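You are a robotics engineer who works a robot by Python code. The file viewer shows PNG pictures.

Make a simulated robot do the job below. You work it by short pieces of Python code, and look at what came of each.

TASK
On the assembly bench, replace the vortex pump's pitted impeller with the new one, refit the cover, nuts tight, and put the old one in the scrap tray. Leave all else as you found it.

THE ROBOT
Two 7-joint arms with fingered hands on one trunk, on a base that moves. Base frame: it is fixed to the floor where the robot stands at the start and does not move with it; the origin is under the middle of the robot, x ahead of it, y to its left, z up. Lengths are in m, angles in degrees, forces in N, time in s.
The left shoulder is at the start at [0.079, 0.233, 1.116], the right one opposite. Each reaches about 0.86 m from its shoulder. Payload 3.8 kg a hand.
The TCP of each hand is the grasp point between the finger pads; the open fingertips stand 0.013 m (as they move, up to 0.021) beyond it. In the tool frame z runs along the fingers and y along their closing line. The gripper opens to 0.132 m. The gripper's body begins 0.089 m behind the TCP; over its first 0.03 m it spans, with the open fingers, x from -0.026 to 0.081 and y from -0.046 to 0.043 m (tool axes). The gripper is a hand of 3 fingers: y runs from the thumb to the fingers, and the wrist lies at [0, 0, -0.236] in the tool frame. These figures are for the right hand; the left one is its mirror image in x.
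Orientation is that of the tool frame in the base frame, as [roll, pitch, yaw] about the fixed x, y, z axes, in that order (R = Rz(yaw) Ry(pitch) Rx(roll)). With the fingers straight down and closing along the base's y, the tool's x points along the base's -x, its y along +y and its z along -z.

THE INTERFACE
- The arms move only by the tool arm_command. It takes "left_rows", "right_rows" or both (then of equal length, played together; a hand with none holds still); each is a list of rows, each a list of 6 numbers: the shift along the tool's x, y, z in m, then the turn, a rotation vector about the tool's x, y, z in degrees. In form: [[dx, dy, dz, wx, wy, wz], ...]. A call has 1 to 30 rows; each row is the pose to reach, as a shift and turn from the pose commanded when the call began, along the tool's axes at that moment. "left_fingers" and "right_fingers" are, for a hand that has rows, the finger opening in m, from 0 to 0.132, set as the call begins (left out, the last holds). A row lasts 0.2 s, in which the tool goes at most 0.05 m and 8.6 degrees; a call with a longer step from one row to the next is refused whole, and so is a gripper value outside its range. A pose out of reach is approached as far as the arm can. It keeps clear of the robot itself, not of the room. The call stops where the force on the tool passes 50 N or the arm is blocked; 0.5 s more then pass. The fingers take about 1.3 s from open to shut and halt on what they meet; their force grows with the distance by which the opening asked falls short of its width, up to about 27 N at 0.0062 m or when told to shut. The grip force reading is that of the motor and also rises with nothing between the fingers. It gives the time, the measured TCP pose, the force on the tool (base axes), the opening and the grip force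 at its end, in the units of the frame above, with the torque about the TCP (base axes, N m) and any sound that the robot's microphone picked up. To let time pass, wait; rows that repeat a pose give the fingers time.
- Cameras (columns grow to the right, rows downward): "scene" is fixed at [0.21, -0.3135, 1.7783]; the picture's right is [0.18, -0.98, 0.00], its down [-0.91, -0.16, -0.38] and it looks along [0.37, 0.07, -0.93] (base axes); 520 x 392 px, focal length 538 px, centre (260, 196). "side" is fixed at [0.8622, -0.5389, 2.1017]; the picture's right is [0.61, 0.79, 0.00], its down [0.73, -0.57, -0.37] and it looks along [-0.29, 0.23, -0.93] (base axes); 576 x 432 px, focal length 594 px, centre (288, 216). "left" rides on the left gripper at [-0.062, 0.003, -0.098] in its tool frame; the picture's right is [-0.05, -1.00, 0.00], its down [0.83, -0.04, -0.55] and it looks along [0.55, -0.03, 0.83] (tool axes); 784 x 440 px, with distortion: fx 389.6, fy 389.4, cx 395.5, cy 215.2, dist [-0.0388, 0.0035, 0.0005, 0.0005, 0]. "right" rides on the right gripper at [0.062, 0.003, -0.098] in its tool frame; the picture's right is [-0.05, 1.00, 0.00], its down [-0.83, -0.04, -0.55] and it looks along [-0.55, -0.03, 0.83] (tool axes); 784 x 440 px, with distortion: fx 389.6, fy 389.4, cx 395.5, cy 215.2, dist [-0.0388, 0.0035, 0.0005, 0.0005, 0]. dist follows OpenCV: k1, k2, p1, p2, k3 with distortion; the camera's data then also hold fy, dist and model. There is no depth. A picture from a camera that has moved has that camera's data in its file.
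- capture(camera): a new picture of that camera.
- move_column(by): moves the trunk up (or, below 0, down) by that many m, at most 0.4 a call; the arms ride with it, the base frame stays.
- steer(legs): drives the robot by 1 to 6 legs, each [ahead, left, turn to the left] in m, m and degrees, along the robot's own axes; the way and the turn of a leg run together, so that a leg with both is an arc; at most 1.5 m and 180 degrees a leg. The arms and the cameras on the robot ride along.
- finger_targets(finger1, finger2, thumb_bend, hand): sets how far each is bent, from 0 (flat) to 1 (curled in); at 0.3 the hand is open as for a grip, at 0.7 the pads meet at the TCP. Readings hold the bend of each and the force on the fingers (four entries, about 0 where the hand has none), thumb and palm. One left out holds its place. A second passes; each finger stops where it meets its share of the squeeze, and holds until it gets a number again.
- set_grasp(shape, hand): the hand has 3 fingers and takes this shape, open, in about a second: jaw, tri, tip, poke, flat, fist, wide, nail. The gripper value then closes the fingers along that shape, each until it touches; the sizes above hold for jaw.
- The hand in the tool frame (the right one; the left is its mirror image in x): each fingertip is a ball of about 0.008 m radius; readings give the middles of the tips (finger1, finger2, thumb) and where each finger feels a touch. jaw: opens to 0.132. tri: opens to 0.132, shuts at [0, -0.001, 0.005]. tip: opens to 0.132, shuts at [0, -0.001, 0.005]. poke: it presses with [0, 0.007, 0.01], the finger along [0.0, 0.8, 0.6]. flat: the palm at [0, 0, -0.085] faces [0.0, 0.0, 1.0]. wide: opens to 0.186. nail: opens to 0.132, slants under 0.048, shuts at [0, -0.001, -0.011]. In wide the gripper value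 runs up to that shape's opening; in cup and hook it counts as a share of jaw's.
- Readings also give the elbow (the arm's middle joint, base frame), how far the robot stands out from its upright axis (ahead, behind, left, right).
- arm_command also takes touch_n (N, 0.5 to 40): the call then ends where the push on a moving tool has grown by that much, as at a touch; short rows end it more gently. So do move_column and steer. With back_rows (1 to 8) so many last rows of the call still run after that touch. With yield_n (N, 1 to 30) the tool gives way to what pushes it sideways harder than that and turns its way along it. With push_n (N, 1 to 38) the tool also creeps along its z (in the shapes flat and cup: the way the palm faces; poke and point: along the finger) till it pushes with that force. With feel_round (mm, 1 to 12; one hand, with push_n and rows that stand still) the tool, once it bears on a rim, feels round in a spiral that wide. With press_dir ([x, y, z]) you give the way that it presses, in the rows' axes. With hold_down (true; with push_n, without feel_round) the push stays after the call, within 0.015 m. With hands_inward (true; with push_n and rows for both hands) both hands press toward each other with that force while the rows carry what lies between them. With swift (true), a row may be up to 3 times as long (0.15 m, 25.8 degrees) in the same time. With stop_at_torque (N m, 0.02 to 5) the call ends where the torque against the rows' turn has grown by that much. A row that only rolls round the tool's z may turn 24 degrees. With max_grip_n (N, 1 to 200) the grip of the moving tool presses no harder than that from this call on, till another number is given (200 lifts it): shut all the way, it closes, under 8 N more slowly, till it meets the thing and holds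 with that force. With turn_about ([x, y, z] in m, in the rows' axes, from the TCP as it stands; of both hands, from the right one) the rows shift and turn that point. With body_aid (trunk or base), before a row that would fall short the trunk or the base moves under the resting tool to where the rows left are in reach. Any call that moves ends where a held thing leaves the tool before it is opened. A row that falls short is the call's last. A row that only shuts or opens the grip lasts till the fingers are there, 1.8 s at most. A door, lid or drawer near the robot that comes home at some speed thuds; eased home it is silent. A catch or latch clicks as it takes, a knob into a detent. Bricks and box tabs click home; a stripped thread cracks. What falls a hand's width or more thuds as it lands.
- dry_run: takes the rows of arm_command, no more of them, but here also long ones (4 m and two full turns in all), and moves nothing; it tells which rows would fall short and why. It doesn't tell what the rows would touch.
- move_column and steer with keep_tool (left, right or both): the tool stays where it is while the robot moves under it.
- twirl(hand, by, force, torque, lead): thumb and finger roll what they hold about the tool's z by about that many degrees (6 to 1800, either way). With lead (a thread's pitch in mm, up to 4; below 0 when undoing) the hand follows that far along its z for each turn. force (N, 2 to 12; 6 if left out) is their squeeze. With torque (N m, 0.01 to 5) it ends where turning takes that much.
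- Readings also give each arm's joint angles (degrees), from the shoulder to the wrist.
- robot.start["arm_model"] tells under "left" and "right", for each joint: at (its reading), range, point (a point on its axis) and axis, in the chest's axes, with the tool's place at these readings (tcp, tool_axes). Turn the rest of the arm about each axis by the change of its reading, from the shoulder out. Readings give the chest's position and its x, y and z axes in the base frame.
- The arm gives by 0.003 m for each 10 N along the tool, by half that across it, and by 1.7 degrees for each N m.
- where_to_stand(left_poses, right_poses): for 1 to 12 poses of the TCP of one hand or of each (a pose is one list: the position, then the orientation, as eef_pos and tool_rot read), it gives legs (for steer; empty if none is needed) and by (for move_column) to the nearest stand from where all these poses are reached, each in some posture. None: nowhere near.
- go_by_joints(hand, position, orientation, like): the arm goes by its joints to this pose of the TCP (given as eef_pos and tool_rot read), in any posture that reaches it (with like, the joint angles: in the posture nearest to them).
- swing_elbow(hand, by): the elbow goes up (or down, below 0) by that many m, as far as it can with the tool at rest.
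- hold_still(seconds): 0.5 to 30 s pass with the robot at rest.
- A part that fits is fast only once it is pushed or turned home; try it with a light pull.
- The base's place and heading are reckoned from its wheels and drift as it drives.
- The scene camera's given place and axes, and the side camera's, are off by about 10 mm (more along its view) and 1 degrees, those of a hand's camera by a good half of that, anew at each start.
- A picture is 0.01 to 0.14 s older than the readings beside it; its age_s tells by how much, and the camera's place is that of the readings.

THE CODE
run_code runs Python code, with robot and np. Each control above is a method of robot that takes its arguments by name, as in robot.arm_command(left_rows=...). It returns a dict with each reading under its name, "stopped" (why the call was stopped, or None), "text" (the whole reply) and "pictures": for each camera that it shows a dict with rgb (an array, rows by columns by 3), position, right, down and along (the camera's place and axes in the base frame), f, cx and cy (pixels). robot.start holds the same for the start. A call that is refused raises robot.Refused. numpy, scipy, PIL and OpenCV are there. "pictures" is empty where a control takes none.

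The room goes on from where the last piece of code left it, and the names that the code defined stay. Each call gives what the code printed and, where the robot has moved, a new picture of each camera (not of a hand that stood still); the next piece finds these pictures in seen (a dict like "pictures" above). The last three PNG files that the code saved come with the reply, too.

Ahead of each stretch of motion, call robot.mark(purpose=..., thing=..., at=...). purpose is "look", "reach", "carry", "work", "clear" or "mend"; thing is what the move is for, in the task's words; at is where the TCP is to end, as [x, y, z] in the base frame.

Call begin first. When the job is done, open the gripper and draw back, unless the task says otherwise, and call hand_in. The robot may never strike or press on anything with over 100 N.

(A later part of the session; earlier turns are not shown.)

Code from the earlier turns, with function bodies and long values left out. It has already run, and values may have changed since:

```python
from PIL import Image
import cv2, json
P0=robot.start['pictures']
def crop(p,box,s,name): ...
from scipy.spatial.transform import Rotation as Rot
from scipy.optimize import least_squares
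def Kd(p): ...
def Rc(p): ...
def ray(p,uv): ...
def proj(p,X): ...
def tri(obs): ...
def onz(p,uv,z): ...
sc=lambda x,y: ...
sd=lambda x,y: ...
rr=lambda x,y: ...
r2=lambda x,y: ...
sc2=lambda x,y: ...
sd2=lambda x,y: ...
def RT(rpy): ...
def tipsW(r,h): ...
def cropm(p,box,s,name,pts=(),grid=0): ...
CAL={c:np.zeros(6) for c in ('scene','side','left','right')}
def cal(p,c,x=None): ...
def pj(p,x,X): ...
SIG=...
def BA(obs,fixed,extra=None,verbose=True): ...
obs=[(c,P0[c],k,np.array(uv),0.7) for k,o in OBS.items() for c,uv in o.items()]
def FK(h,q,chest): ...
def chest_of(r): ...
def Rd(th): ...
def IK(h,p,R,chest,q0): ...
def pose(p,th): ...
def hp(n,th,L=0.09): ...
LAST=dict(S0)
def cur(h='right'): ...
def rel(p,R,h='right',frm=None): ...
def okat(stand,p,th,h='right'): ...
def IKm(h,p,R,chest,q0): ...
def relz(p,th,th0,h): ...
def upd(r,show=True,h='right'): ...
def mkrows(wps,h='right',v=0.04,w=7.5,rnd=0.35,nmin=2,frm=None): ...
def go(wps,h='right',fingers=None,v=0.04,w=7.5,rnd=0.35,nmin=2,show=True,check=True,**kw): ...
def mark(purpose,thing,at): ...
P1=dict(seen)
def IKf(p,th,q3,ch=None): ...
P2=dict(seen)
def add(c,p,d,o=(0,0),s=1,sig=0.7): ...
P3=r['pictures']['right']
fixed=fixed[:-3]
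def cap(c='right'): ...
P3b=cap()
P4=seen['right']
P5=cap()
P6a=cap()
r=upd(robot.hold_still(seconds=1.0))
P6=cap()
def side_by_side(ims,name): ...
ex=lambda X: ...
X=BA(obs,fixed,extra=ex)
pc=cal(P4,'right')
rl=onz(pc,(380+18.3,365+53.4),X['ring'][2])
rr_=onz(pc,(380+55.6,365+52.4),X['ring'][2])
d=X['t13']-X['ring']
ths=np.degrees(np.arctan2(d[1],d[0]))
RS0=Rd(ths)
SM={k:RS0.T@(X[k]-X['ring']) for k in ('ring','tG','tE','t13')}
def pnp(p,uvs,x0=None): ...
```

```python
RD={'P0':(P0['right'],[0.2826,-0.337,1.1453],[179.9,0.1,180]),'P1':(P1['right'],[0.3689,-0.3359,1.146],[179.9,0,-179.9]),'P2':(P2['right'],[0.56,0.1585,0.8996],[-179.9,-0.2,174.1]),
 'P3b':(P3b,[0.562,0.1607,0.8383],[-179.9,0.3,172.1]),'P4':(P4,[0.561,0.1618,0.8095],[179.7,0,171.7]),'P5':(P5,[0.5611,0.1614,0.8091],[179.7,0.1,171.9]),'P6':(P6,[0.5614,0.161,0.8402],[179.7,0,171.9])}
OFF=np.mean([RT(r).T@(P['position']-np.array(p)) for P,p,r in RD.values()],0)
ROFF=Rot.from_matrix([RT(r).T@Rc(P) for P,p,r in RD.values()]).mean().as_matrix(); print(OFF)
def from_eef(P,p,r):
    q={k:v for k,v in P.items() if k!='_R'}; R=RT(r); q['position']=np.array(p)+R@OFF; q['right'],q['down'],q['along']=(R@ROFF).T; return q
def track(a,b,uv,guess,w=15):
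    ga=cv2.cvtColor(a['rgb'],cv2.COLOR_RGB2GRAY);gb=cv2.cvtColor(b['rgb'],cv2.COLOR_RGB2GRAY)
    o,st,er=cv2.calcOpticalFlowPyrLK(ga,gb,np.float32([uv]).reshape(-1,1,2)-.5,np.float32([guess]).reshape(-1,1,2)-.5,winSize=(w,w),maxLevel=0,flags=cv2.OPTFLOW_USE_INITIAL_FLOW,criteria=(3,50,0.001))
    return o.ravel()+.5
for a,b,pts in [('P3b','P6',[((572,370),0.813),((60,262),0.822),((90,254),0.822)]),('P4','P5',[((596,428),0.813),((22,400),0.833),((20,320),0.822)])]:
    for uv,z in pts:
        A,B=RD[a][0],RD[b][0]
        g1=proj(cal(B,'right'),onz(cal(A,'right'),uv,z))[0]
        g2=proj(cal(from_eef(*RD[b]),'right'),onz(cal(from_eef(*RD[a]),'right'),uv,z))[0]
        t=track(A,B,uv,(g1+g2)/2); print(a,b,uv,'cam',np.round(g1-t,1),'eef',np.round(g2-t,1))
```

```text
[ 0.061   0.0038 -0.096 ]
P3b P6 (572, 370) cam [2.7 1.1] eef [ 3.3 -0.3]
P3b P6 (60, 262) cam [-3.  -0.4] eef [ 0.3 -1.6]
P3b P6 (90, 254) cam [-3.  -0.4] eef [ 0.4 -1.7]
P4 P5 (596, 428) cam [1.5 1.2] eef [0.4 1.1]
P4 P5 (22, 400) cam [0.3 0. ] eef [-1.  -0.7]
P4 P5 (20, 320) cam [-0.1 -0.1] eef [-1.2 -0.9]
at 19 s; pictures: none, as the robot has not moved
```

```python
from scipy.sparse import lil_matrix
def fuse(P,p=None,r=None):
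    if p is None: p,r=LAST['right_eef_pos'],LAST['right_tool_rot']
    e=from_eef(P,p,r); q={k:v for k,v in P.items() if k!='_R'}
    q['position']=(np.array(P['position'])+e['position'])/2
    q['right'],q['down'],q['along']=Rot.from_matrix([Rc(P),Rc(e)]).mean().as_matrix().T
    q['tool']=(np.array(p),RT(r)); return q
F={k:fuse(*v) for k,v in RD.items()}
idmap={id(v[0]):F[k] for k,v in RD.items()}
obs=[(c,idmap.get(id(p),p),n,uv,s) for c,p,n,uv,s in obs if p is not P3]
add('right',F['P3b'],dict(ring=(773,1161),tG=(756,755),tE=(733,282)),(260,120),5,0.6)
add('right',F['P3b'],dict(t13=(403.5,80.5),bd_fl=(571.7,370.5)),sig=1.2)
fixed=[f for f in fixed if f[0]!='right']
# fingertip sightings, in the tool frame
TIPOBS=[([0.0118,0.0195,-0.0103],(484,186.6)),([-0.0121,0.019,-0.0111],(477.2,259.6)),([-0.0003,-0.0219,-0.0131],(326.6,235.4))]
PT=dict(position=OFF,right=ROFF[:,0],down=ROFF[:,1],along=ROFF[:,2],**{k:P6[k] for k in('f','fy','cx','cy','dist')})  # hand camera in the tool frame
def BA2(obs,fixed,extra=None,show=None):
    names=sorted({o[2] for o in obs}); cams=['scene','side','right']
    hp_=[]; [hp_.append(o[1]) for o in obs if o[0]=='right' and not any(o[1] is q for q in hp_)]
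    hi={id(p):i for i,p in enumerate(hp_)}; nh=len(hp_)
    X0=[X[n] if n in X else tri([(cal(o[1],o[0]),o[3]) for o in obs if o[2]==n])[0] for n in names]
    groups={}
    for o in obs: groups.setdefault(id(o[1]),[]).append(o)
    ni={n:i for i,n in enumerate(names)}
    G=[(g[0][0],g[0][1],np.array([ni[o[2]] for o in g]),np.array([o[3] for o in g]),np.array([o[4] for o in g])[:,None]) for g in groups.values()]
    hs=np.array([.0005]*3+[np.radians(.1)]*3)
    def res(z):
        C={c:z[6*i:6*i+6] for i,c in enumerate(cams)}; H=z[18:18+6*nh].reshape(-1,6); Xa=z[18+6*nh:].reshape(-1,3)
        r=[C[c]/SIG[c] for c in cams]+[(H/hs).ravel()]
        r+=[((pj(p,C[c]+(H[hi[id(p)]] if c=='right' else 0),Xa[ix])-uv)/s).ravel() for c,p,ix,uv,s in G]
        r+=[(pj(p,C[c],W)[0]-uv)/s for c,p,W,uv,s in fixed]
        r+=[((pj(PT,C['right'],np.array([t[0] for t in TIPOBS]))-np.array([t[1] for t in TIPOBS]))/2.0).ravel()]
        if extra: r.append(extra(dict(zip(names,Xa))))
        return np.concatenate(r)
    s=least_squares(res,np.r_[np.concatenate([CAL[c] for c in cams]),np.zeros(6*nh),np.ravel(X0)],x_scale=0.01,loss='soft_l1',f_scale=2)
    for i,c in enumerate(cams): CAL[c]=s.x[6*i:6*i+6]; print(c,CAL[c][:3]*1000,np.degrees(CAL[c][3:]))
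    H=s.x[18:18+6*nh].reshape(-1,6)
    for p,h in zip(hp_,H): p['h']=h
    Xn=dict(zip(names,s.x[18+6*nh:].reshape(-1,3)))
    for n in (show or names): print(n,Xn[n],[round(float(np.linalg.norm(pj(p,CAL[c]+p.get('h',0),Xn[n])[0]-uv)),1) for c,p,m,uv,_ in obs if m==n])
    print('tips',np.round(pj(PT,CAL['right'],np.array([t[0] for t in TIPOBS]))-np.array([t[1] for t in TIPOBS]),1).tolist())
    return Xn
def C_(p): return cal(p,'right',CAL['right']+p.get('h',0))
ex=lambda X:np.r_[np.array([X['A'][2]-X['B'][2],X['A'][2]-X['C'][2],X['bd_fr'][2]-X['bd_fl'][2],X['tr_nl'][2]-X['tr_fl'][2],X['tr_nr'][2]-X['tr_fr'][2],X['bd_fl'][2]-0.813,X['tG'][2]-X['tE'][2],X['tE'][2]-X['t13'][2]])/0.0007]
X=BA2(obs,fixed,ex)
pc=C_(F['P4'])
rl=onz(pc,(380+18.3,365+53.4),X['ring'][2]);rr_=onz(pc,(380+55.6,365+52.4),X['ring'][2])
d=X['t13']-X['ring']; ths=np.degrees(np.arctan2(d[1],d[0])); RS0=Rd(ths)
SM={k:RS0.T@(X[k]-X['ring']) for k in ('ring','tG','tE','t13')}
SM['rl']=RS0.T@(rl-X['ring']);SM['rr']=RS0.T@(rr_-X['ring']); print(ths,SM)
SP_HOME=(X['ring'].copy(),ths)
def pnp(uvs,x0=None):
    def f(x):
        Rm=Rot.from_rotvec(x[3:]).as_matrix()
        return np.concatenate([(pj(PT,CAL['right'],x[:3]+Rm@SM[k])[0]-uv)/(0.3 if k in('rl','rr') else 0.6) for k,uv in uvs.items()])
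    s=least_squares(f,[-0.088,0,-0.01,0,0,0] if x0 is None else x0,x_scale=0.01); print('pnp',s.x[:3]*1000,np.degrees(s.x[3:]),np.round(s.fun,1)); return s.x
pnp(dict(rl=(398.3,418.4),rr=(435.6,417.4),tG=(412.3,334.3),tE=(406.3,232.7),t13=(401.7,120.7)))
xs=pnp(dict(rl=(397.5,409.3),rr=(433.8,404.7),tG=(410.3,326.3),tE=(403.7,227),t13=(398,118.3)))
```

```text
scene [-0.8494 -6.7515 -1.8228] [-0.0237 -1.3697  0.9833]
side [-2.5601 -2.4183 -5.3127] [-0.505   0.1481  0.2101]
right [-4.2718 -0.2437  0.659 ] [-0.2778  0.1956 -0.1721]
A [ 0.5966 -0.459   1.0102] [0.1, 0.1, 0.4, 0.3]
B [ 0.5304 -0.4206  1.0101] [0.1, 0.4, 0.2, 0.3]
C [ 0.5299 -0.4967  1.0103] [0.4, 0.1, 0.5, 0.6]
bd_fl [0.6945 0.2258 0.8132] [0.3, 0.2, 0.5, 0.7]
bd_fr [ 0.6575 -0.0695  0.8132] [0.2, 0.4, 0.6, 0.6]
boss [ 0.5535 -0.4595  1.0198] [0.2, 0.6, 0.6, 0.7]
imp [0.6006 0.0254 0.8326] [0.0, 0.0]
pl_fl [ 0.6384 -0.3774  0.8164] [0.1, 0.2, 0.2, 0.2]
pl_nl [ 0.4703 -0.3751  0.817 ] [0.1, 0.2, 0.4, 0.5]
pl_nr [ 0.4686 -0.5433  0.8167] [0.1, 0.2, 0.2, 0.3]
ring [0.6501 0.1491 0.8232] [0.1, 0.2, 0.4, 0.0, 0.1]
t13 [0.531  0.1651 0.8208] [0.4, 0.1, 0.1, 0.5]
tE [0.5617 0.1606 0.8208] [0.5, 0.3, 0.2, 0.2]
tG [0.6029 0.1553 0.8209] [0.5, 0.4, 0.2, 0.3]
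tr_fl [ 0.6443 -0.1161  0.8358] [0.7, 0.5, 0.2, 0.5]
tr_fr [ 0.6324 -0.2733  0.8355] [0.7, 0.6, 0.2, 1.1]
tr_nl [ 0.5265 -0.1064  0.8357] [1.2, 0.5, 0.3, 0.5]
tr_nr [ 0.5124 -0.2632  0.8357] [1.5, 0.8, 0.2, 0.3]
tips [[0.8, -1.5], [-0.4, 0.4], [-0.6, 1.2]]
172.3296532952517 {'ring': array([0., 0., 0.]), 'tG': array([ 0.0476, -0.0001,  0.0023]), 'tE': array([ 0.0891, -0.0003,  0.0024]), 't13': array([0.1201, 0.    , 0.0024]), 'rl': array([ 0.0001, -0.0073, -0.    ]), 'rr': array([-0.0002,  0.0073,  0.    ])}
pnp [-90.0986   0.6345 -14.1399] [ 0.2899 -0.0371 -0.6   ] [-0.  -0.  -0.1 -0.   0.2  0.3 -0.  -0.2 -0.   0.1]
pnp [-90.2102   0.3477  -9.5764] [ 6.0255  1.1494 -0.7834] [ 0.5 -0.1 -0.4  0.1 -0.1 -0.3 -0.4  0.4  0.3 -0.2]
at 19 s; pictures: none, as the robot has not moved
```

```python
def sp_pose(c,th,x=None):
    x=xs if x is None else x
    R=Rd(th)@Rot.from_rotvec(x[3:]).as_matrix().T; return np.array(c)-R@x[:3],R
def view(p,R,pts): return pj(PT,CAL['right'],(np.atleast_2d(pts)-p)@R)
N3=np.array([X[k] for k in 'ABC'])
ims=[]
for c,th in [((0.56,-0.385,1.055),180),((0.58,-0.385,1.06),180),((0.56,-0.39,1.05),170),((0.575,-0.40,1.055),165)]:
    p,R=sp_pose(c,th); uv=view(p,R,N3); print(c,th,np.round(uv).tolist())
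    im=P6['rgb'].copy()
    for q in uv: cv2.circle(im,tuple(int(a) for a in q),16,(255,0,0),2)
    ims.append(im)
Image.fromarray(np.vstack([np.hstack(ims[:2]),np.hstack(ims[2:])])).save('a.png')
def hexang(p,uvs,z):
    W=np.array([onz(p,uv,z) for uv in uvs]); c=W.mean(0); a=np.arctan2(*(W-c)[:,1::-1].T)
    return c,np.degrees(np.angle(np.exp(6j*a).sum())/6)%60,np.linalg.norm(W-c,axis=1).mean()
for k,v in dict(C=[(145,378),(228,408),(250,465),(185,500),(105,465),(92,412)],B=[(975,365),(1050,387),(1063,440),(1000,478),(925,455),(912,400)]).items():
    print(k,hexang(C_(F['P1']),[(195+a/9,240+b/9) for a,b in v],1.009))
```

```text
(0.56, -0.385, 1.055) 180 [[271.0, 381.0], [320.0, 286.0], [148.0, 305.0]]
(0.58, -0.385, 1.06) 180 [[263.0, 350.0], [312.0, 244.0], [133.0, 264.0]]
(0.56, -0.39, 1.05) 170 [[297.0, 398.0], [322.0, 303.0], [164.0, 341.0]]
(0.575, -0.4, 1.055) 165 [[312.0, 375.0], [326.0, 271.0], [173.0, 321.0]]
C (array([ 0.5314, -0.498 ,  1.009 ]), np.float64(57.38073296775731), np.float64(0.007629911297484793))
B (array([ 0.5322, -0.4213,  1.009 ]), np.float64(2.4337891425405185), np.float64(0.007281343192832904))
at 19 s; pictures: a.png
```

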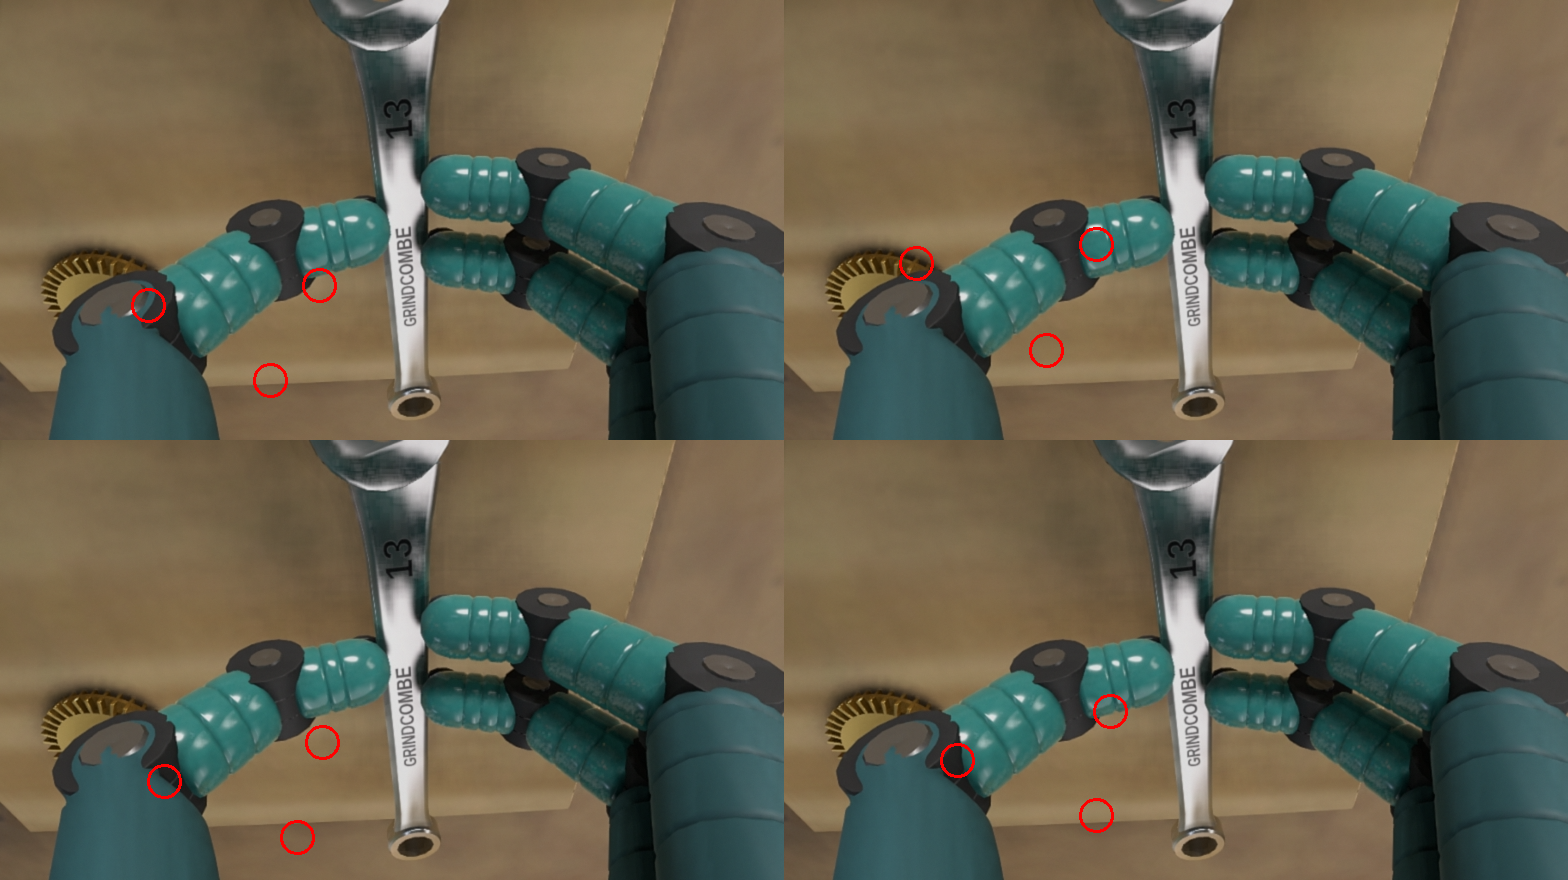

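```python
pB=sp_pose((0.535,-0.392,1.037),180)
mark('carry','spanner to the near-left nut',pB[0])
r=go([((0.555,0.12,0.93),180),sp_pose((0.58,-0.2,1.05),188),pB],v=0.036)
print(r['right_joint angles'],r['right_elbow'],r['right_fingertips'])
```

```text
t 23.3 stop None | eef_pos=[0.4438, -0.3884, 1.0277] tool_rot=[173.9, 0.6, 179.0] wrist_force=[-1.2, 0.4, -1.5] ft_torque=[0.01, -0.01, -0.01] grip_width=0.0065 grasp_force=20.4
    right joints allow a turn about the tool's z of: [40.0, -290.0]
[141.8, 117.1, -97.6, 120.3, -64.7, 98.2, 124.7] [0.1836, -0.5491, 1.1904] [[0.0122, 0.0109, -0.0105], [-0.0122, 0.011, -0.009], [0.0004, -0.0143, -0.0117]]
at 23 s; pictures: scene, right, side
```

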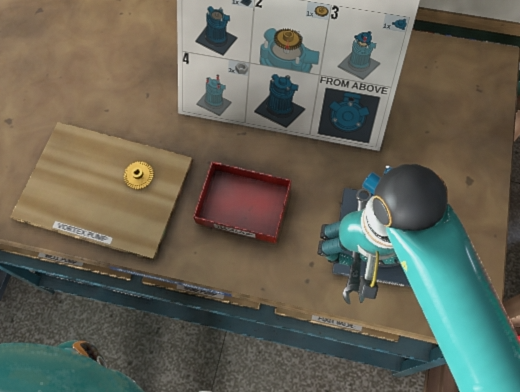

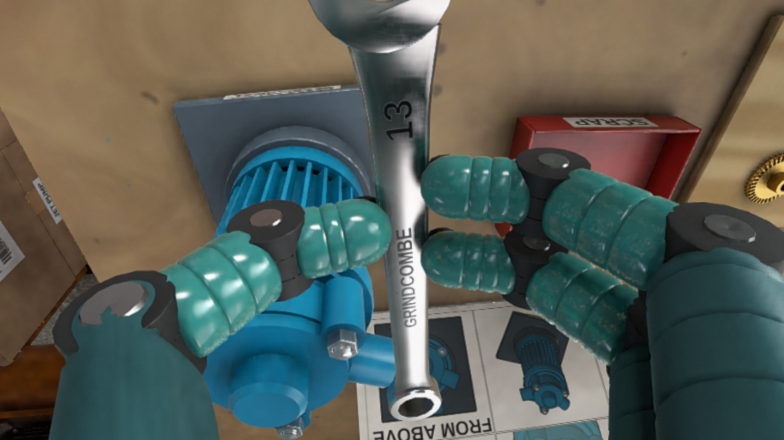

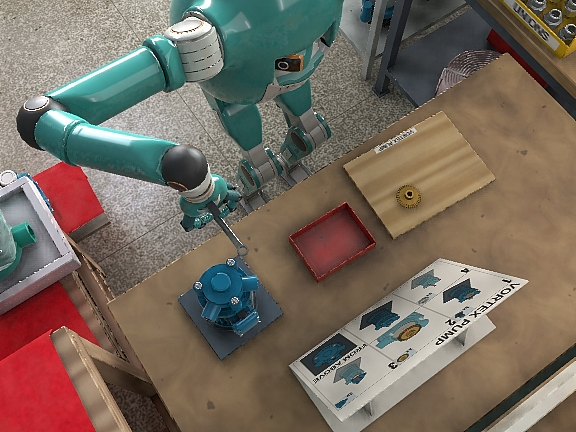

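```python
print('target',pB[0],Rot.from_matrix(pB[1]).as_euler('xyz',degrees=True))
def snap(name=None):
    P=fuse(cap())
    if name: F[name]=P
    return P
r=upd(robot.hold_still(seconds=0.5))
P=snap('P7')
cropm(P,(310,310,375,375),16,'a.png',proj(C_(P),N3))
cropm(P,(210,300,450,440),6,'b.png',proj(C_(P),np.vstack([N3,X['boss']])))
cropm(P,(380,365,450,440),10,'c.png')
```

```text
target [ 0.445  -0.39    1.0257] [173.9661   1.1061 179.1575]
t 23.8 stop None | eef_pos=[0.4439, -0.3881, 1.0277] tool_rot=[173.9, 0.6, 179.1] wrist_force=[0.3, 0.1, -1.6] ft_torque=[0.0, 0.0, -0.01] grip_width=0.0065 grasp_force=19.8
at 24 s; pictures: scene, side, a.png, b.png, c.png
```

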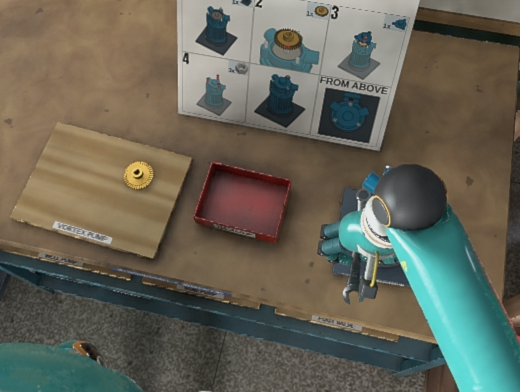

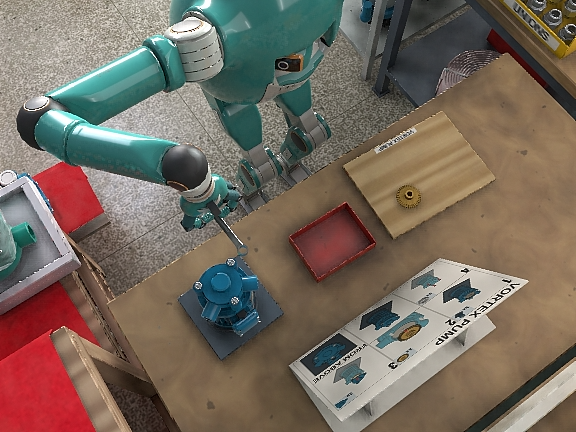

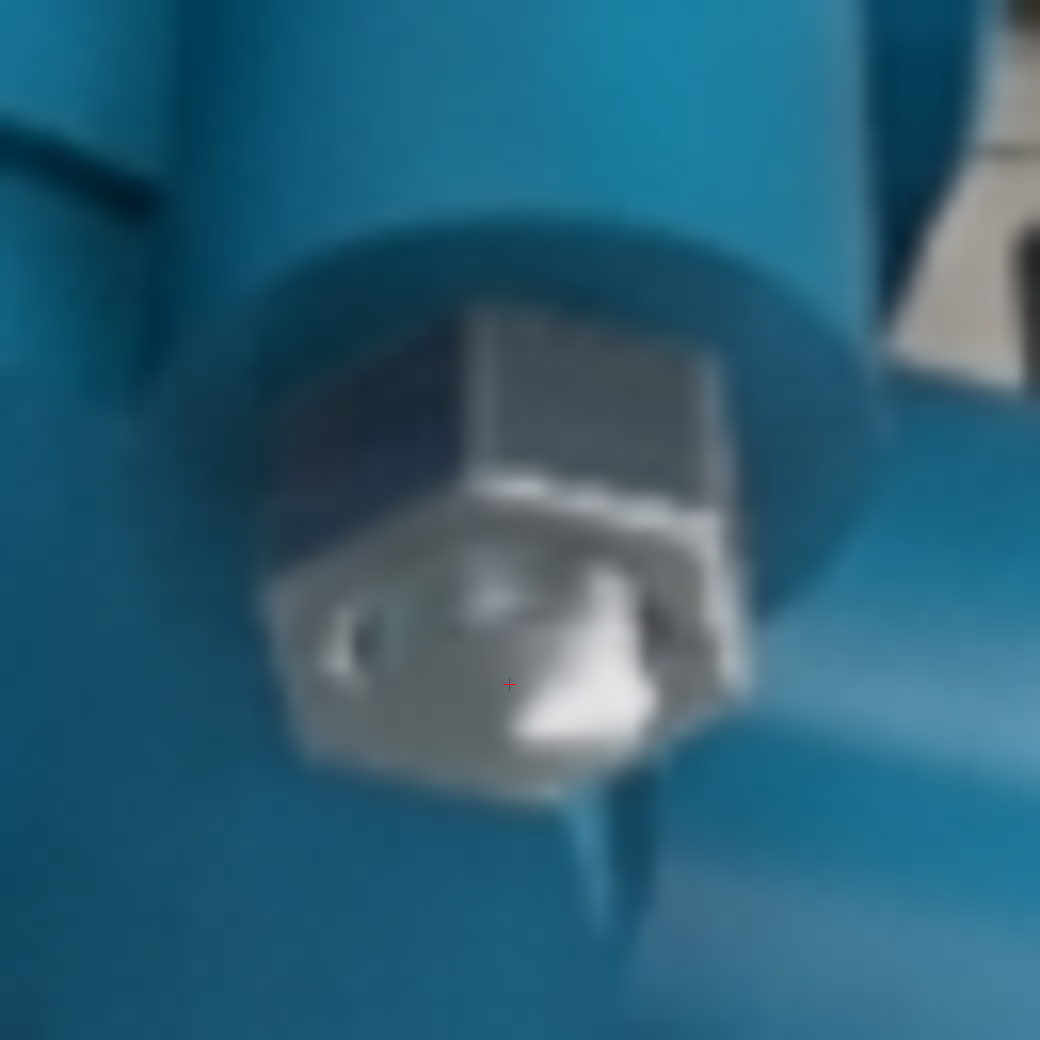

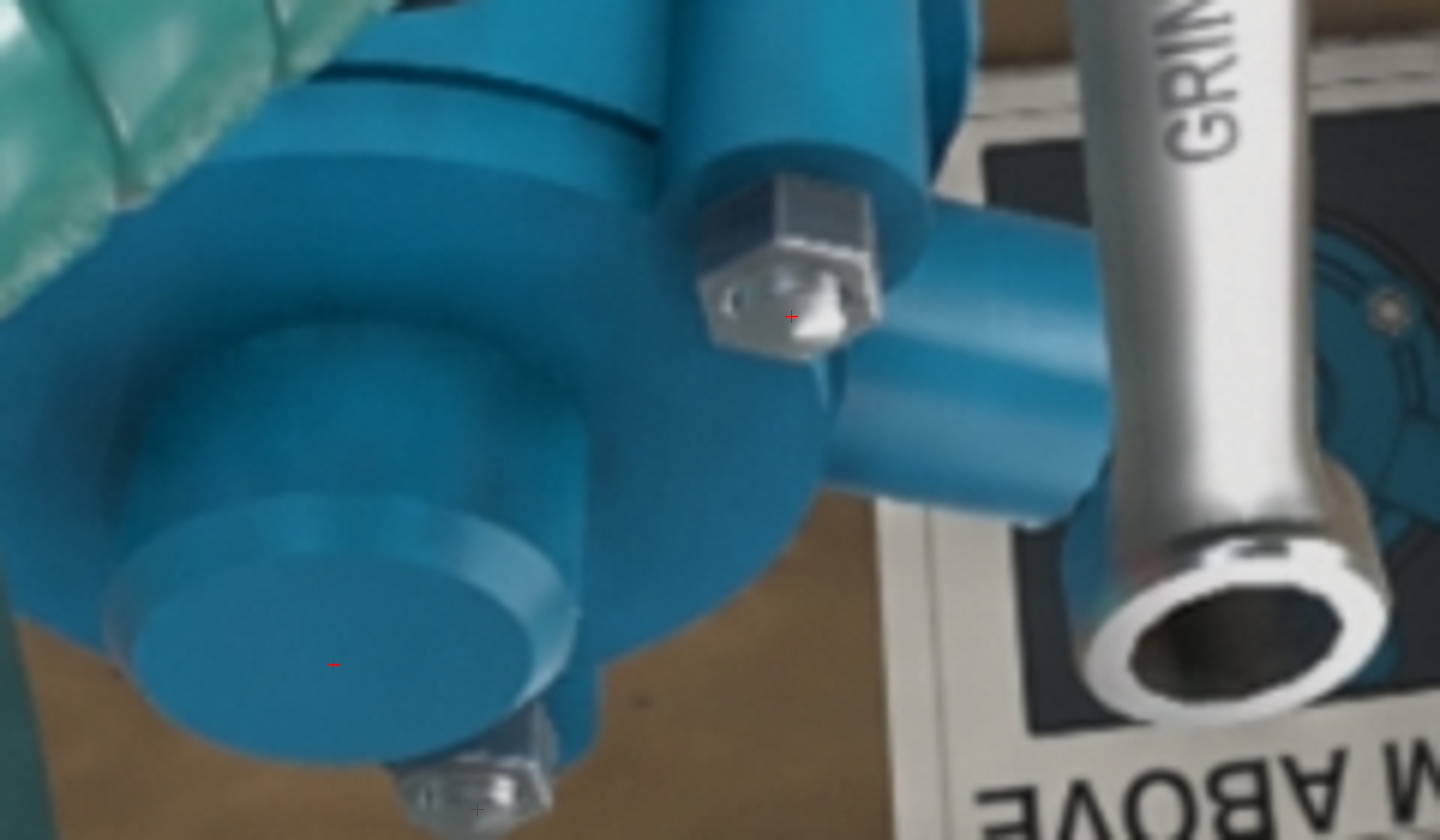

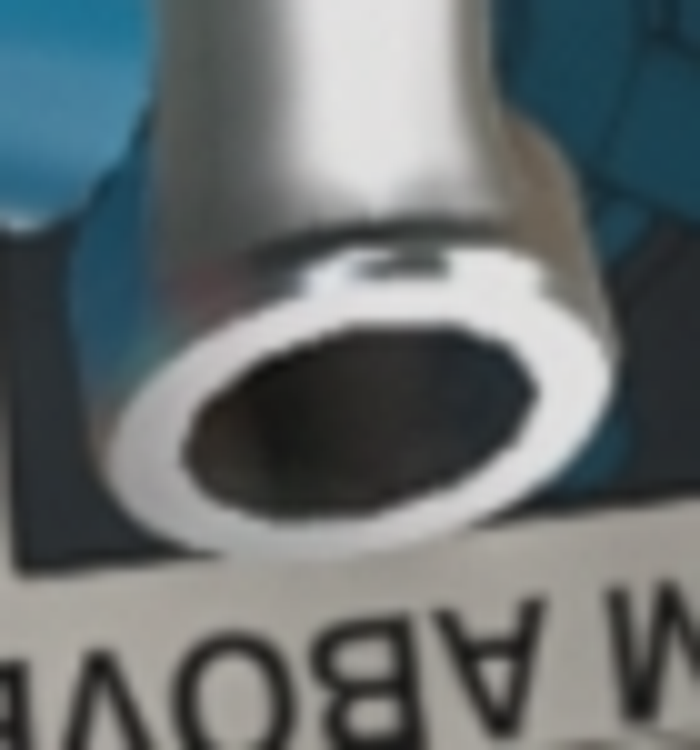

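```python
P=F['P7']
VB=[(310+a/16,310+b/16) for a,b in [(478,485),(718,525),(748,700),(550,802),(308,758),(265,600)]]
add('right',P,dict(B=np.mean(VB,0)),sig=0.3)
add('right',P,dict(boss=(332,657),A=(476,795)),(210,300),6,0.7)
add('right',P,dict(pl_nr=(173,104),tr_nr=(519,124.5),tr_nl=(701,130)),sig=1.2)
X=BA2(obs,fixed,ex,show=['A','B','C','boss','pl_nr','tr_nr','tr_nl'])
print(hexang(C_(P),VB,X['B'][2]))
for top,bot in [((478,485),(480,305)),((718,525),(715,358)),((265,600),(270,410))]:
    W=onz(C_(P),(310+top[0]/16,310+top[1]/16),X['B'][2]); o,v=ray(C_(P),(310+bot[0]/16,310+bot[1]/16))
    t=((W-o)[:2]@v[:2])/(v[:2]@v[:2]); print('nut bottom z',(o+t*v)[2])
side_by_side([cropm(p,(360,80,450,350),5,None) for p in (P6,P)],'a.png')
```

```text
scene [ 0.2813 -7.4288 -0.9509] [-0.1119 -1.4523  1.109 ]
side [-4.0051 -3.0378 -4.2898] [-0.5173  0.2056  0.2488]
right [-4.4037 -0.0238  0.6737] [-0.1539  0.2705 -0.0378]
A [ 0.5955 -0.4589  1.0094] [0.0, 0.1, 0.4, 0.2, 0.2]
B [ 0.5297 -0.4203  1.0095] [0.1, 0.3, 0.2, 0.4, 0.1]
C [ 0.5291 -0.4966  1.0095] [0.5, 0.1, 0.5, 0.6]
boss [ 0.5524 -0.4592  1.0196] [0.2, 0.6, 0.9, 0.6, 0.3]
pl_nr [ 0.4675 -0.5429  0.8153] [0.1, 0.2, 0.2, 0.5, 1.0]
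tr_nr [ 0.5117 -0.2632  0.8336] [1.3, 1.1, 0.9, 1.1, 13.2]
tr_nl [ 0.5263 -0.1059  0.835 ] [1.1, 0.6, 0.2, 0.3, 0.4]
tips [[0.7, -1.8], [-0.4, 0.3], [-0.6, 1.3]]
(array([ 0.5298, -0.4203,  1.0095]), np.float64(0.7617075539179293), np.float64(0.007380941721419846))
nut bottom z 1.0032136315106843
nut bottom z 1.00364964056736
nut bottom z 1.0028992583507617
at 24 s; pictures: a.png
```

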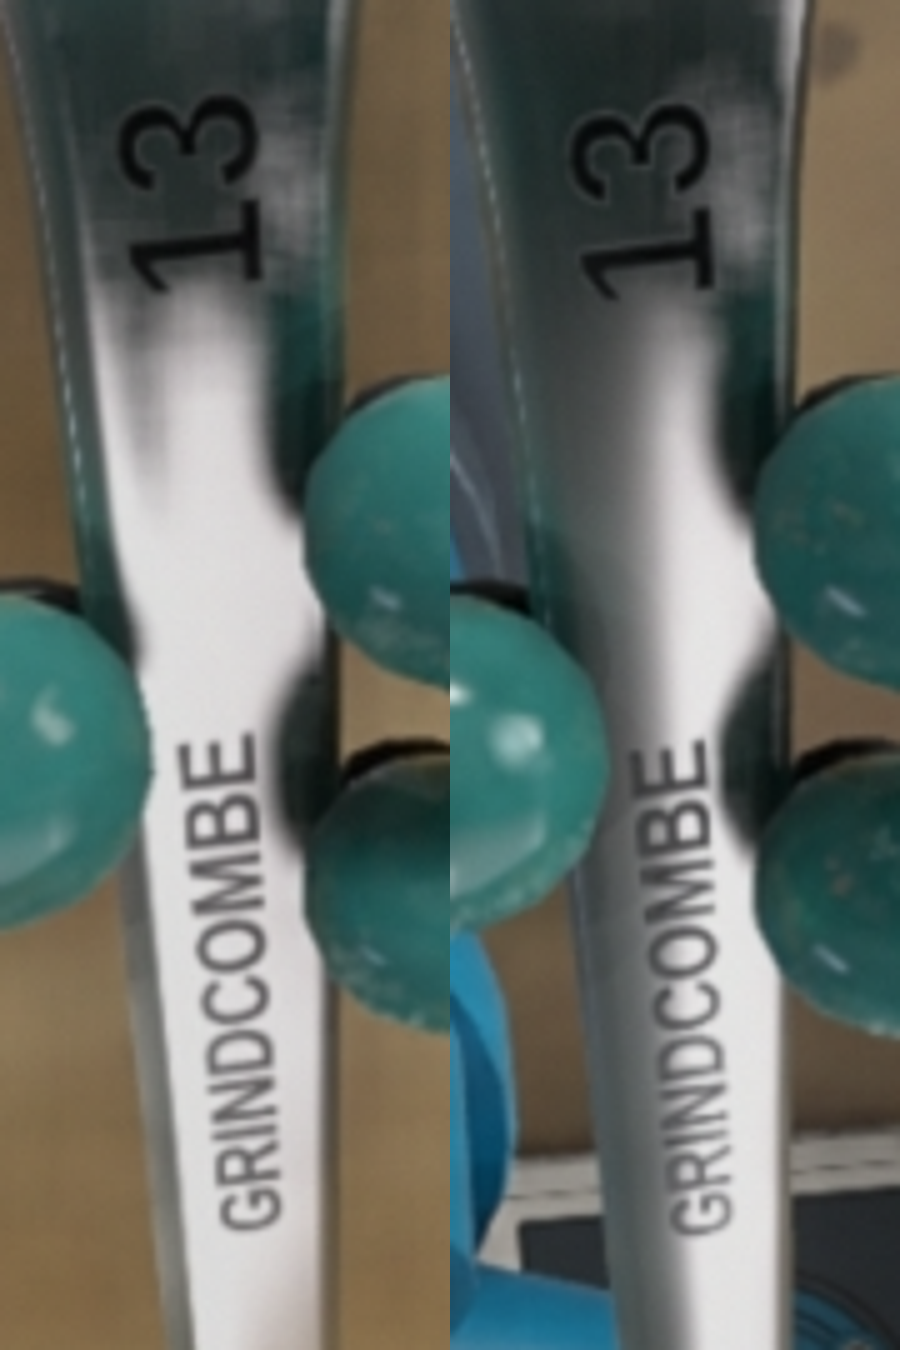

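```python
obs=[o for o in obs if not(o[1] is F['P7'] and o[2]=='tr_nr')]
X=BA2(obs,fixed,ex,show=['A','B','C','boss'])
xs=pnp(dict(rl=(398.2,410.2),rr=(434.0,404.2),tG=(410.7,326.9),tE=(404.1,228.4),t13=(398.4,120.1)))
def tool_from(P):
    c=C_(P); t=cal(PT,'right'); R=Rc(c)@Rc(t).T; return c['position']-R@t['position'],R
def gof(wps,frm,fingers=None,v=0.04,w=7.5,rnd=0.35,nmin=2,**kw):
    rows=mkrows(wps,'right',v,w,rnd,nmin,frm); assert len(rows)<=30,len(rows)
    t=robot.dry_run(right_rows=rows)['text'].split('\n')[0]
    if 'every row' not in t: raise RuntimeError(t)
    if fingers is not None: kw['right_fingers']=float(fingers)
    return upd(robot.arm_command(right_rows=rows,**kw))
def ringpos(frm=None):
    p,R=frm or cur(); Rs=R@Rot.from_rotvec(xs[3:]).as_matrix()
    return p+R@xs[:3],round(float(np.degrees(np.arctan2(Rs[1,0],Rs[0,0]))%360),1),Rs[:,2]
frm=tool_from(F['P7']); print(frm[0],ringpos(frm))
nB=X['B'].copy()
mark('reach','near-left nut, with the spanner',sp_pose(nB+[0,0,0.004],180.8)[0])
r=gof([sp_pose(nB+[0,0,0.021],180.8),sp_pose(nB+[0,0,0.0135],180.8)],frm,v=0.012)
print(ringpos())
```

```text
scene [ 0.1963 -7.3885 -1.0683] [-0.1036 -1.4472  1.0916]
side [-3.7819 -1.7174 -4.2377] [-0.4546  0.1969  0.2648]
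right [-4.3771 -0.0482  0.6309] [-0.1685  0.2525 -0.089 ]
A [ 0.5957 -0.4589  1.0095] [0.0, 0.1, 0.5, 0.2, 0.3]
B [ 0.5298 -0.4204  1.0094] [0.1, 0.3, 0.3, 0.2, 0.0]
C [ 0.5292 -0.4966  1.0096] [0.5, 0.1, 0.5, 0.6]
boss [ 0.5525 -0.4593  1.0197] [0.1, 0.6, 0.8, 0.5, 0.3]
tips [[0.7, -1.7], [-0.4, 0.4], [-0.6, 1.3]]
pnp [-90.616    0.479   -9.2804] [ 8.2717  1.3365 -0.7934] [ 0.2 -0.  -0.1  0.1 -0.3 -0.1 -0.4  0.2  0.3 -0.1]
[ 0.4434 -0.389   1.0279] (array([ 0.5338, -0.3908,  1.0383]), 180.0, array([-0.0099, -0.039 , -0.9992]))
t 25.2 stop None | eef_pos=[0.439, -0.4189, 1.0104] tool_rot=[172.1, 1.6, 179.7] wrist_force=[0.4, 1.5, -0.8] ft_torque=[0.01, 0.04, 0.01] grip_width=0.0059 grasp_force=20.2
    right joints allow a turn about the tool's z of: [50.0, -290.0]
(array([ 0.5293, -0.4202,  1.0222]), 180.6, array([ 0.0056, -0.0067, -1.    ]))
at 25 s; pictures: scene, right, side
```

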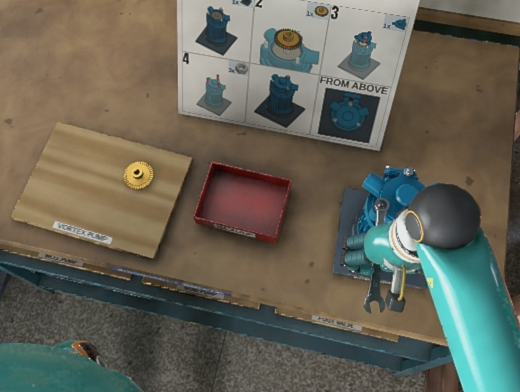

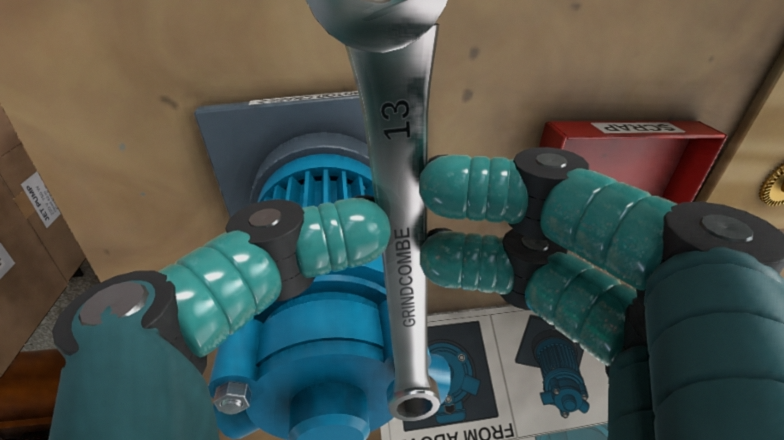

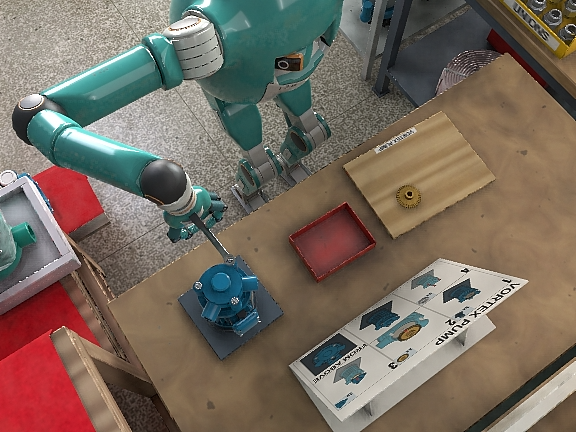

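```python
P=snap('P8')
N3=np.array([X[k] for k in 'ABC'])
cropm(P,(200,365,265,430),14,'a.png',proj(C_(P),N3))
cropm(P,(370,345,460,440),10,'b.png',proj(C_(P),N3))
side_by_side([cropm(p,(360,80,450,350),4,None) for p in (F['P7'],P)]+[cropm(cap('side'),(200,225,260,285),18,None)],'c.png')
```

```text
at 25 s; pictures: a.png, b.png, c.png
```

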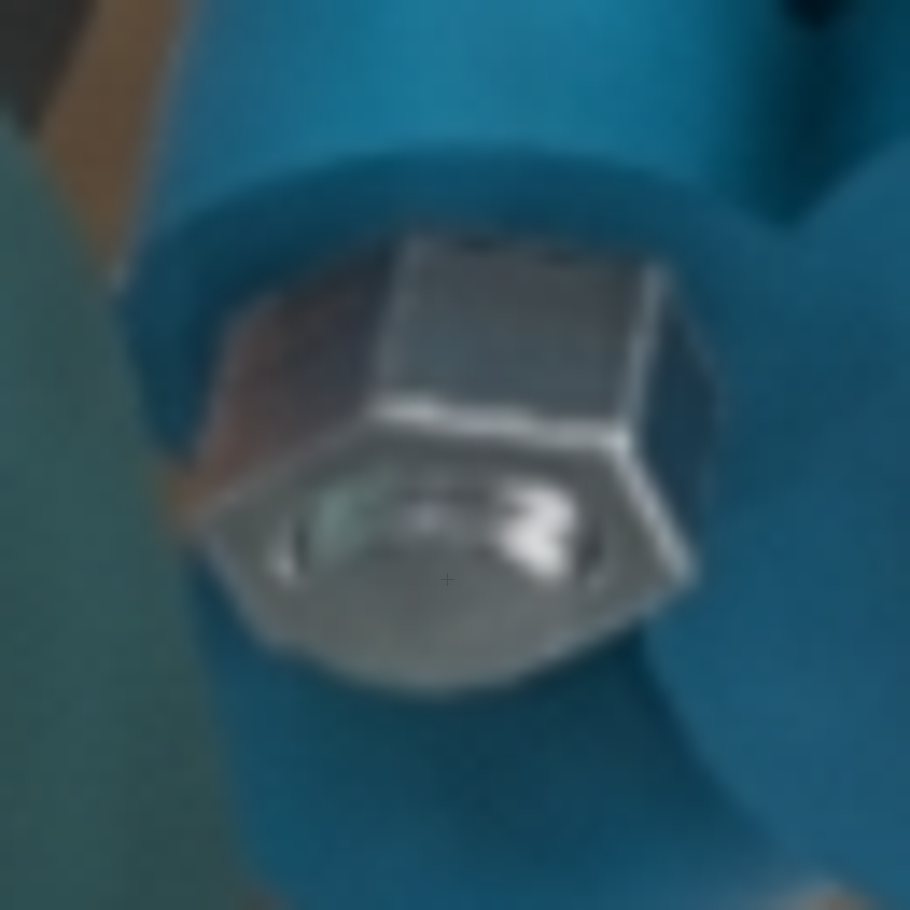

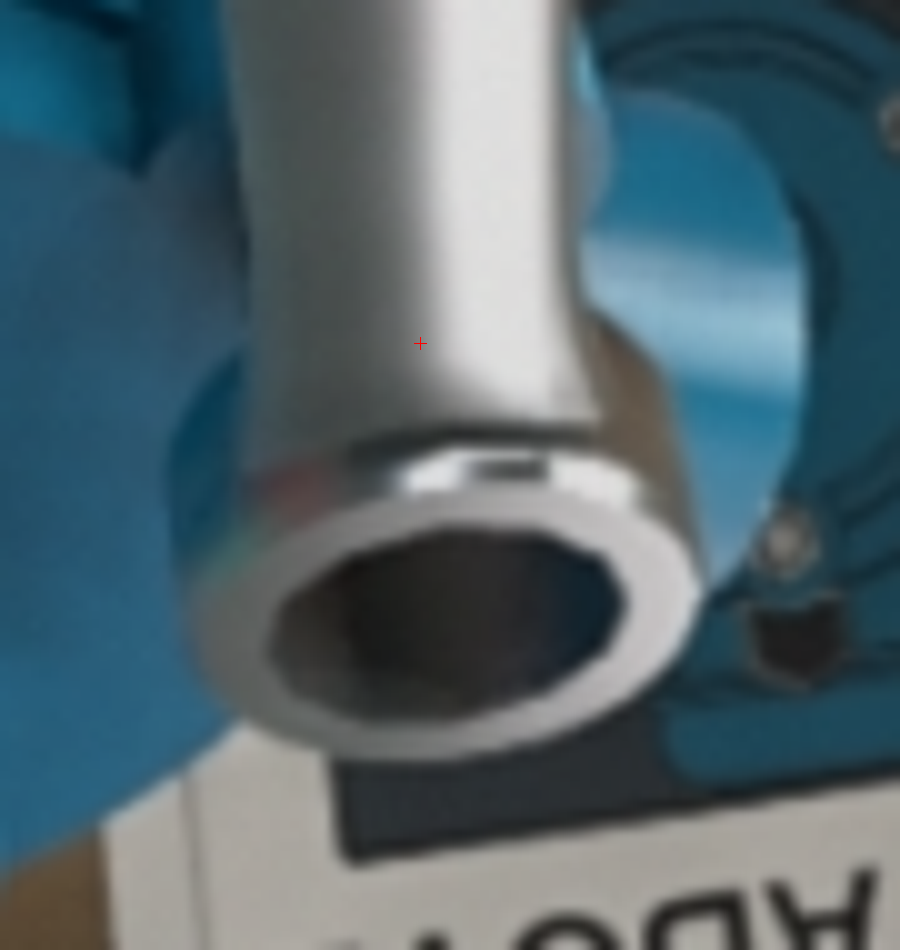

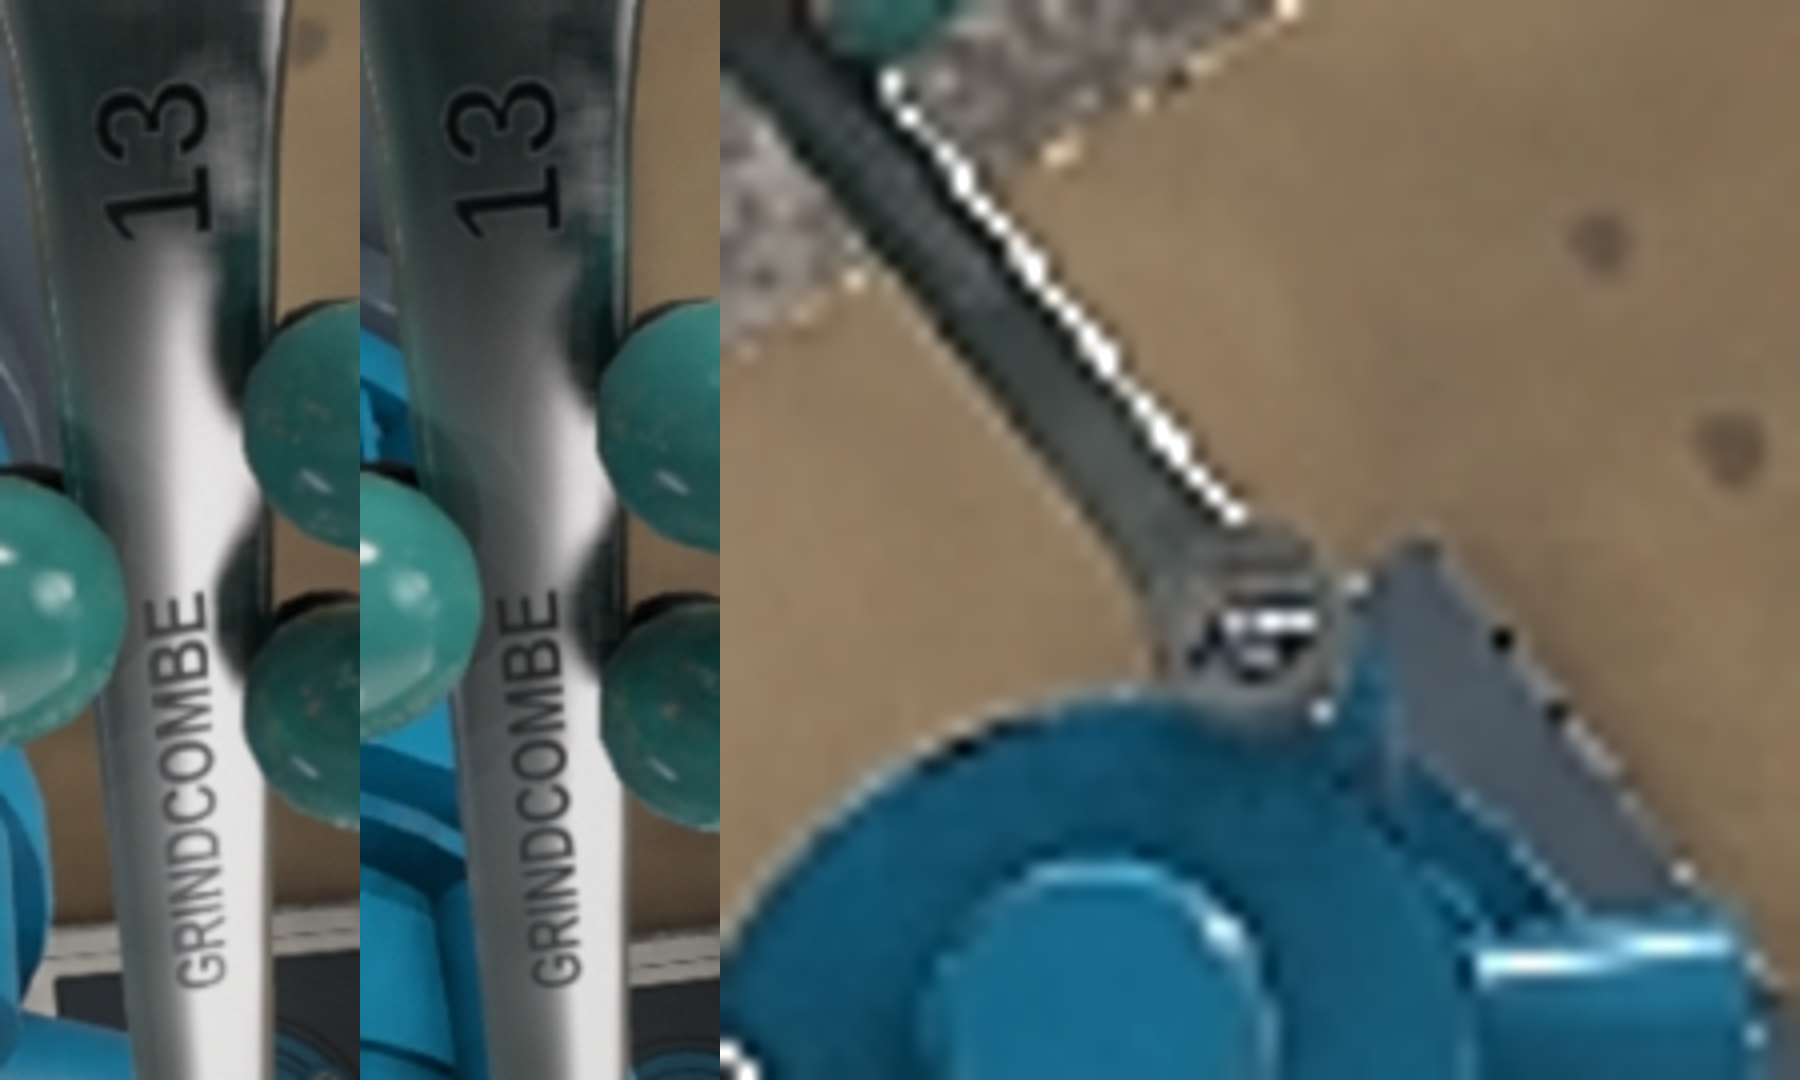

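```python
P=F['P8']
VC=[(200+a/14,365+b/14) for a,b in [(380,405),(625,435),(695,580),(513,678),(270,645),(197,520)]]
add('right',P,dict(C=(447,546)),(200,365),14,0.3)
add('right',P,dict(pl_nr=(194.5,110),tr_nl=(726,137)),sig=1.2)
X=BA2(obs,fixed,ex,show=['A','B','C','boss','pl_nr','tr_nl'])
print(hexang(C_(P),VC,X['C'][2]))
xs=pnp(dict(rl=(396.7,410.2),rr=(432.7,404.7),tG=(408.9,326.9),tE=(402.0,228.4),t13=(395.9,119.9)))
frm=tool_from(P); print(frm[0],ringpos(frm),X['B'])
sdp=cal(P0['side'],'side'); print(proj(sdp,ringpos(frm)[0]),(200+(1255-720)/18,225+640/18))
```

```text
scene [ 0.5795 -7.8912 -1.0507] [-0.1483 -1.4769  1.1306]
side [-3.7381 -1.2609 -4.4558] [-0.4332  0.1954  0.2651]
right [-4.4685  0.0806  0.5019] [-0.0957  0.2984 -0.0618]
A [ 0.5957 -0.459   1.0089] [0.1, 0.1, 0.4, 0.2, 0.2]
B [ 0.5298 -0.4204  1.009 ] [0.1, 0.2, 0.2, 0.3, 0.0]
C [ 0.5291 -0.4965  1.009 ] [0.4, 0.1, 0.5, 0.9, 0.1]
boss [ 0.5524 -0.4593  1.0192] [0.1, 0.6, 0.9, 0.5, 0.3]
pl_nr [ 0.4671 -0.5429  0.8153] [0.0, 0.3, 0.1, 0.4, 0.6, 0.4]
tr_nl [ 0.5264 -0.1055  0.8342] [1.0, 0.8, 0.2, 0.2, 0.7, 1.1]
tips [[0.6, -1.7], [-0.5, 0.3], [-0.5, 1.3]]
(array([ 0.529 , -0.4965,  1.009 ]), np.float64(0.5112766215547697), np.float64(0.0075534087818690384))
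pnp [-90.4618  -0.099   -9.4082] [ 7.3745  1.3572 -0.8037] [ 0.3 -0.1 -0.2  0.1 -0.   0.  -0.4  0.1  0.3 -0.1]
[ 0.4387 -0.4196  1.0109] (array([ 0.5288, -0.4214,  1.0228]), 180.7, array([ 0.0056,  0.0106, -0.9999])) [ 0.5298 -0.4204  1.009 ]
[[229.5999 259.7939]] (229.72222222222223, 260.55555555555554)
at 25 s; pictures: none, as the robot has not moved
```

```python
nB=X['B'].copy()
r=gof([sp_pose(nB+[0,0,0.012],180.7),sp_pose(nB+[0,0,0.0035],180.7)],frm,v=0.002,w=1,touch_n=1.5)
print(ringpos())
P=snap('P9')
side_by_side([cropm(F['P8'],(370,345,460,440),8,None),cropm(P,(370,345,460,440),8,None)],'a.png')
```

```text
t 27.4 stop stopped in row 7 (right hand): the force on the tool changed by as much as was asked; the commanded pose now lies on the row's line, as far along as the tool got | eef_pos=[0.4397, -0.4191, 1.0023] tool_rot=[172.2, 1.2, 179.7] wrist_force=[3.0, 0.2, -0.9] ft_torque=[0.05, 0.01, 0.05] grip_width=0.0055 grasp_force=20.4
    right joints allow a turn about the tool's z of: [50.0, -290.0] / stopped in row 7 (right hand): the force on the tool changed by as much as was asked; the commanded pose now lies on the row's line, as far along as the tool got
(array([ 0.5299, -0.4209,  1.0135]), 180.6, array([-0.0017,  0.0072, -1.    ]))
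at 27 s; pictures: scene, right, side, a.png
```

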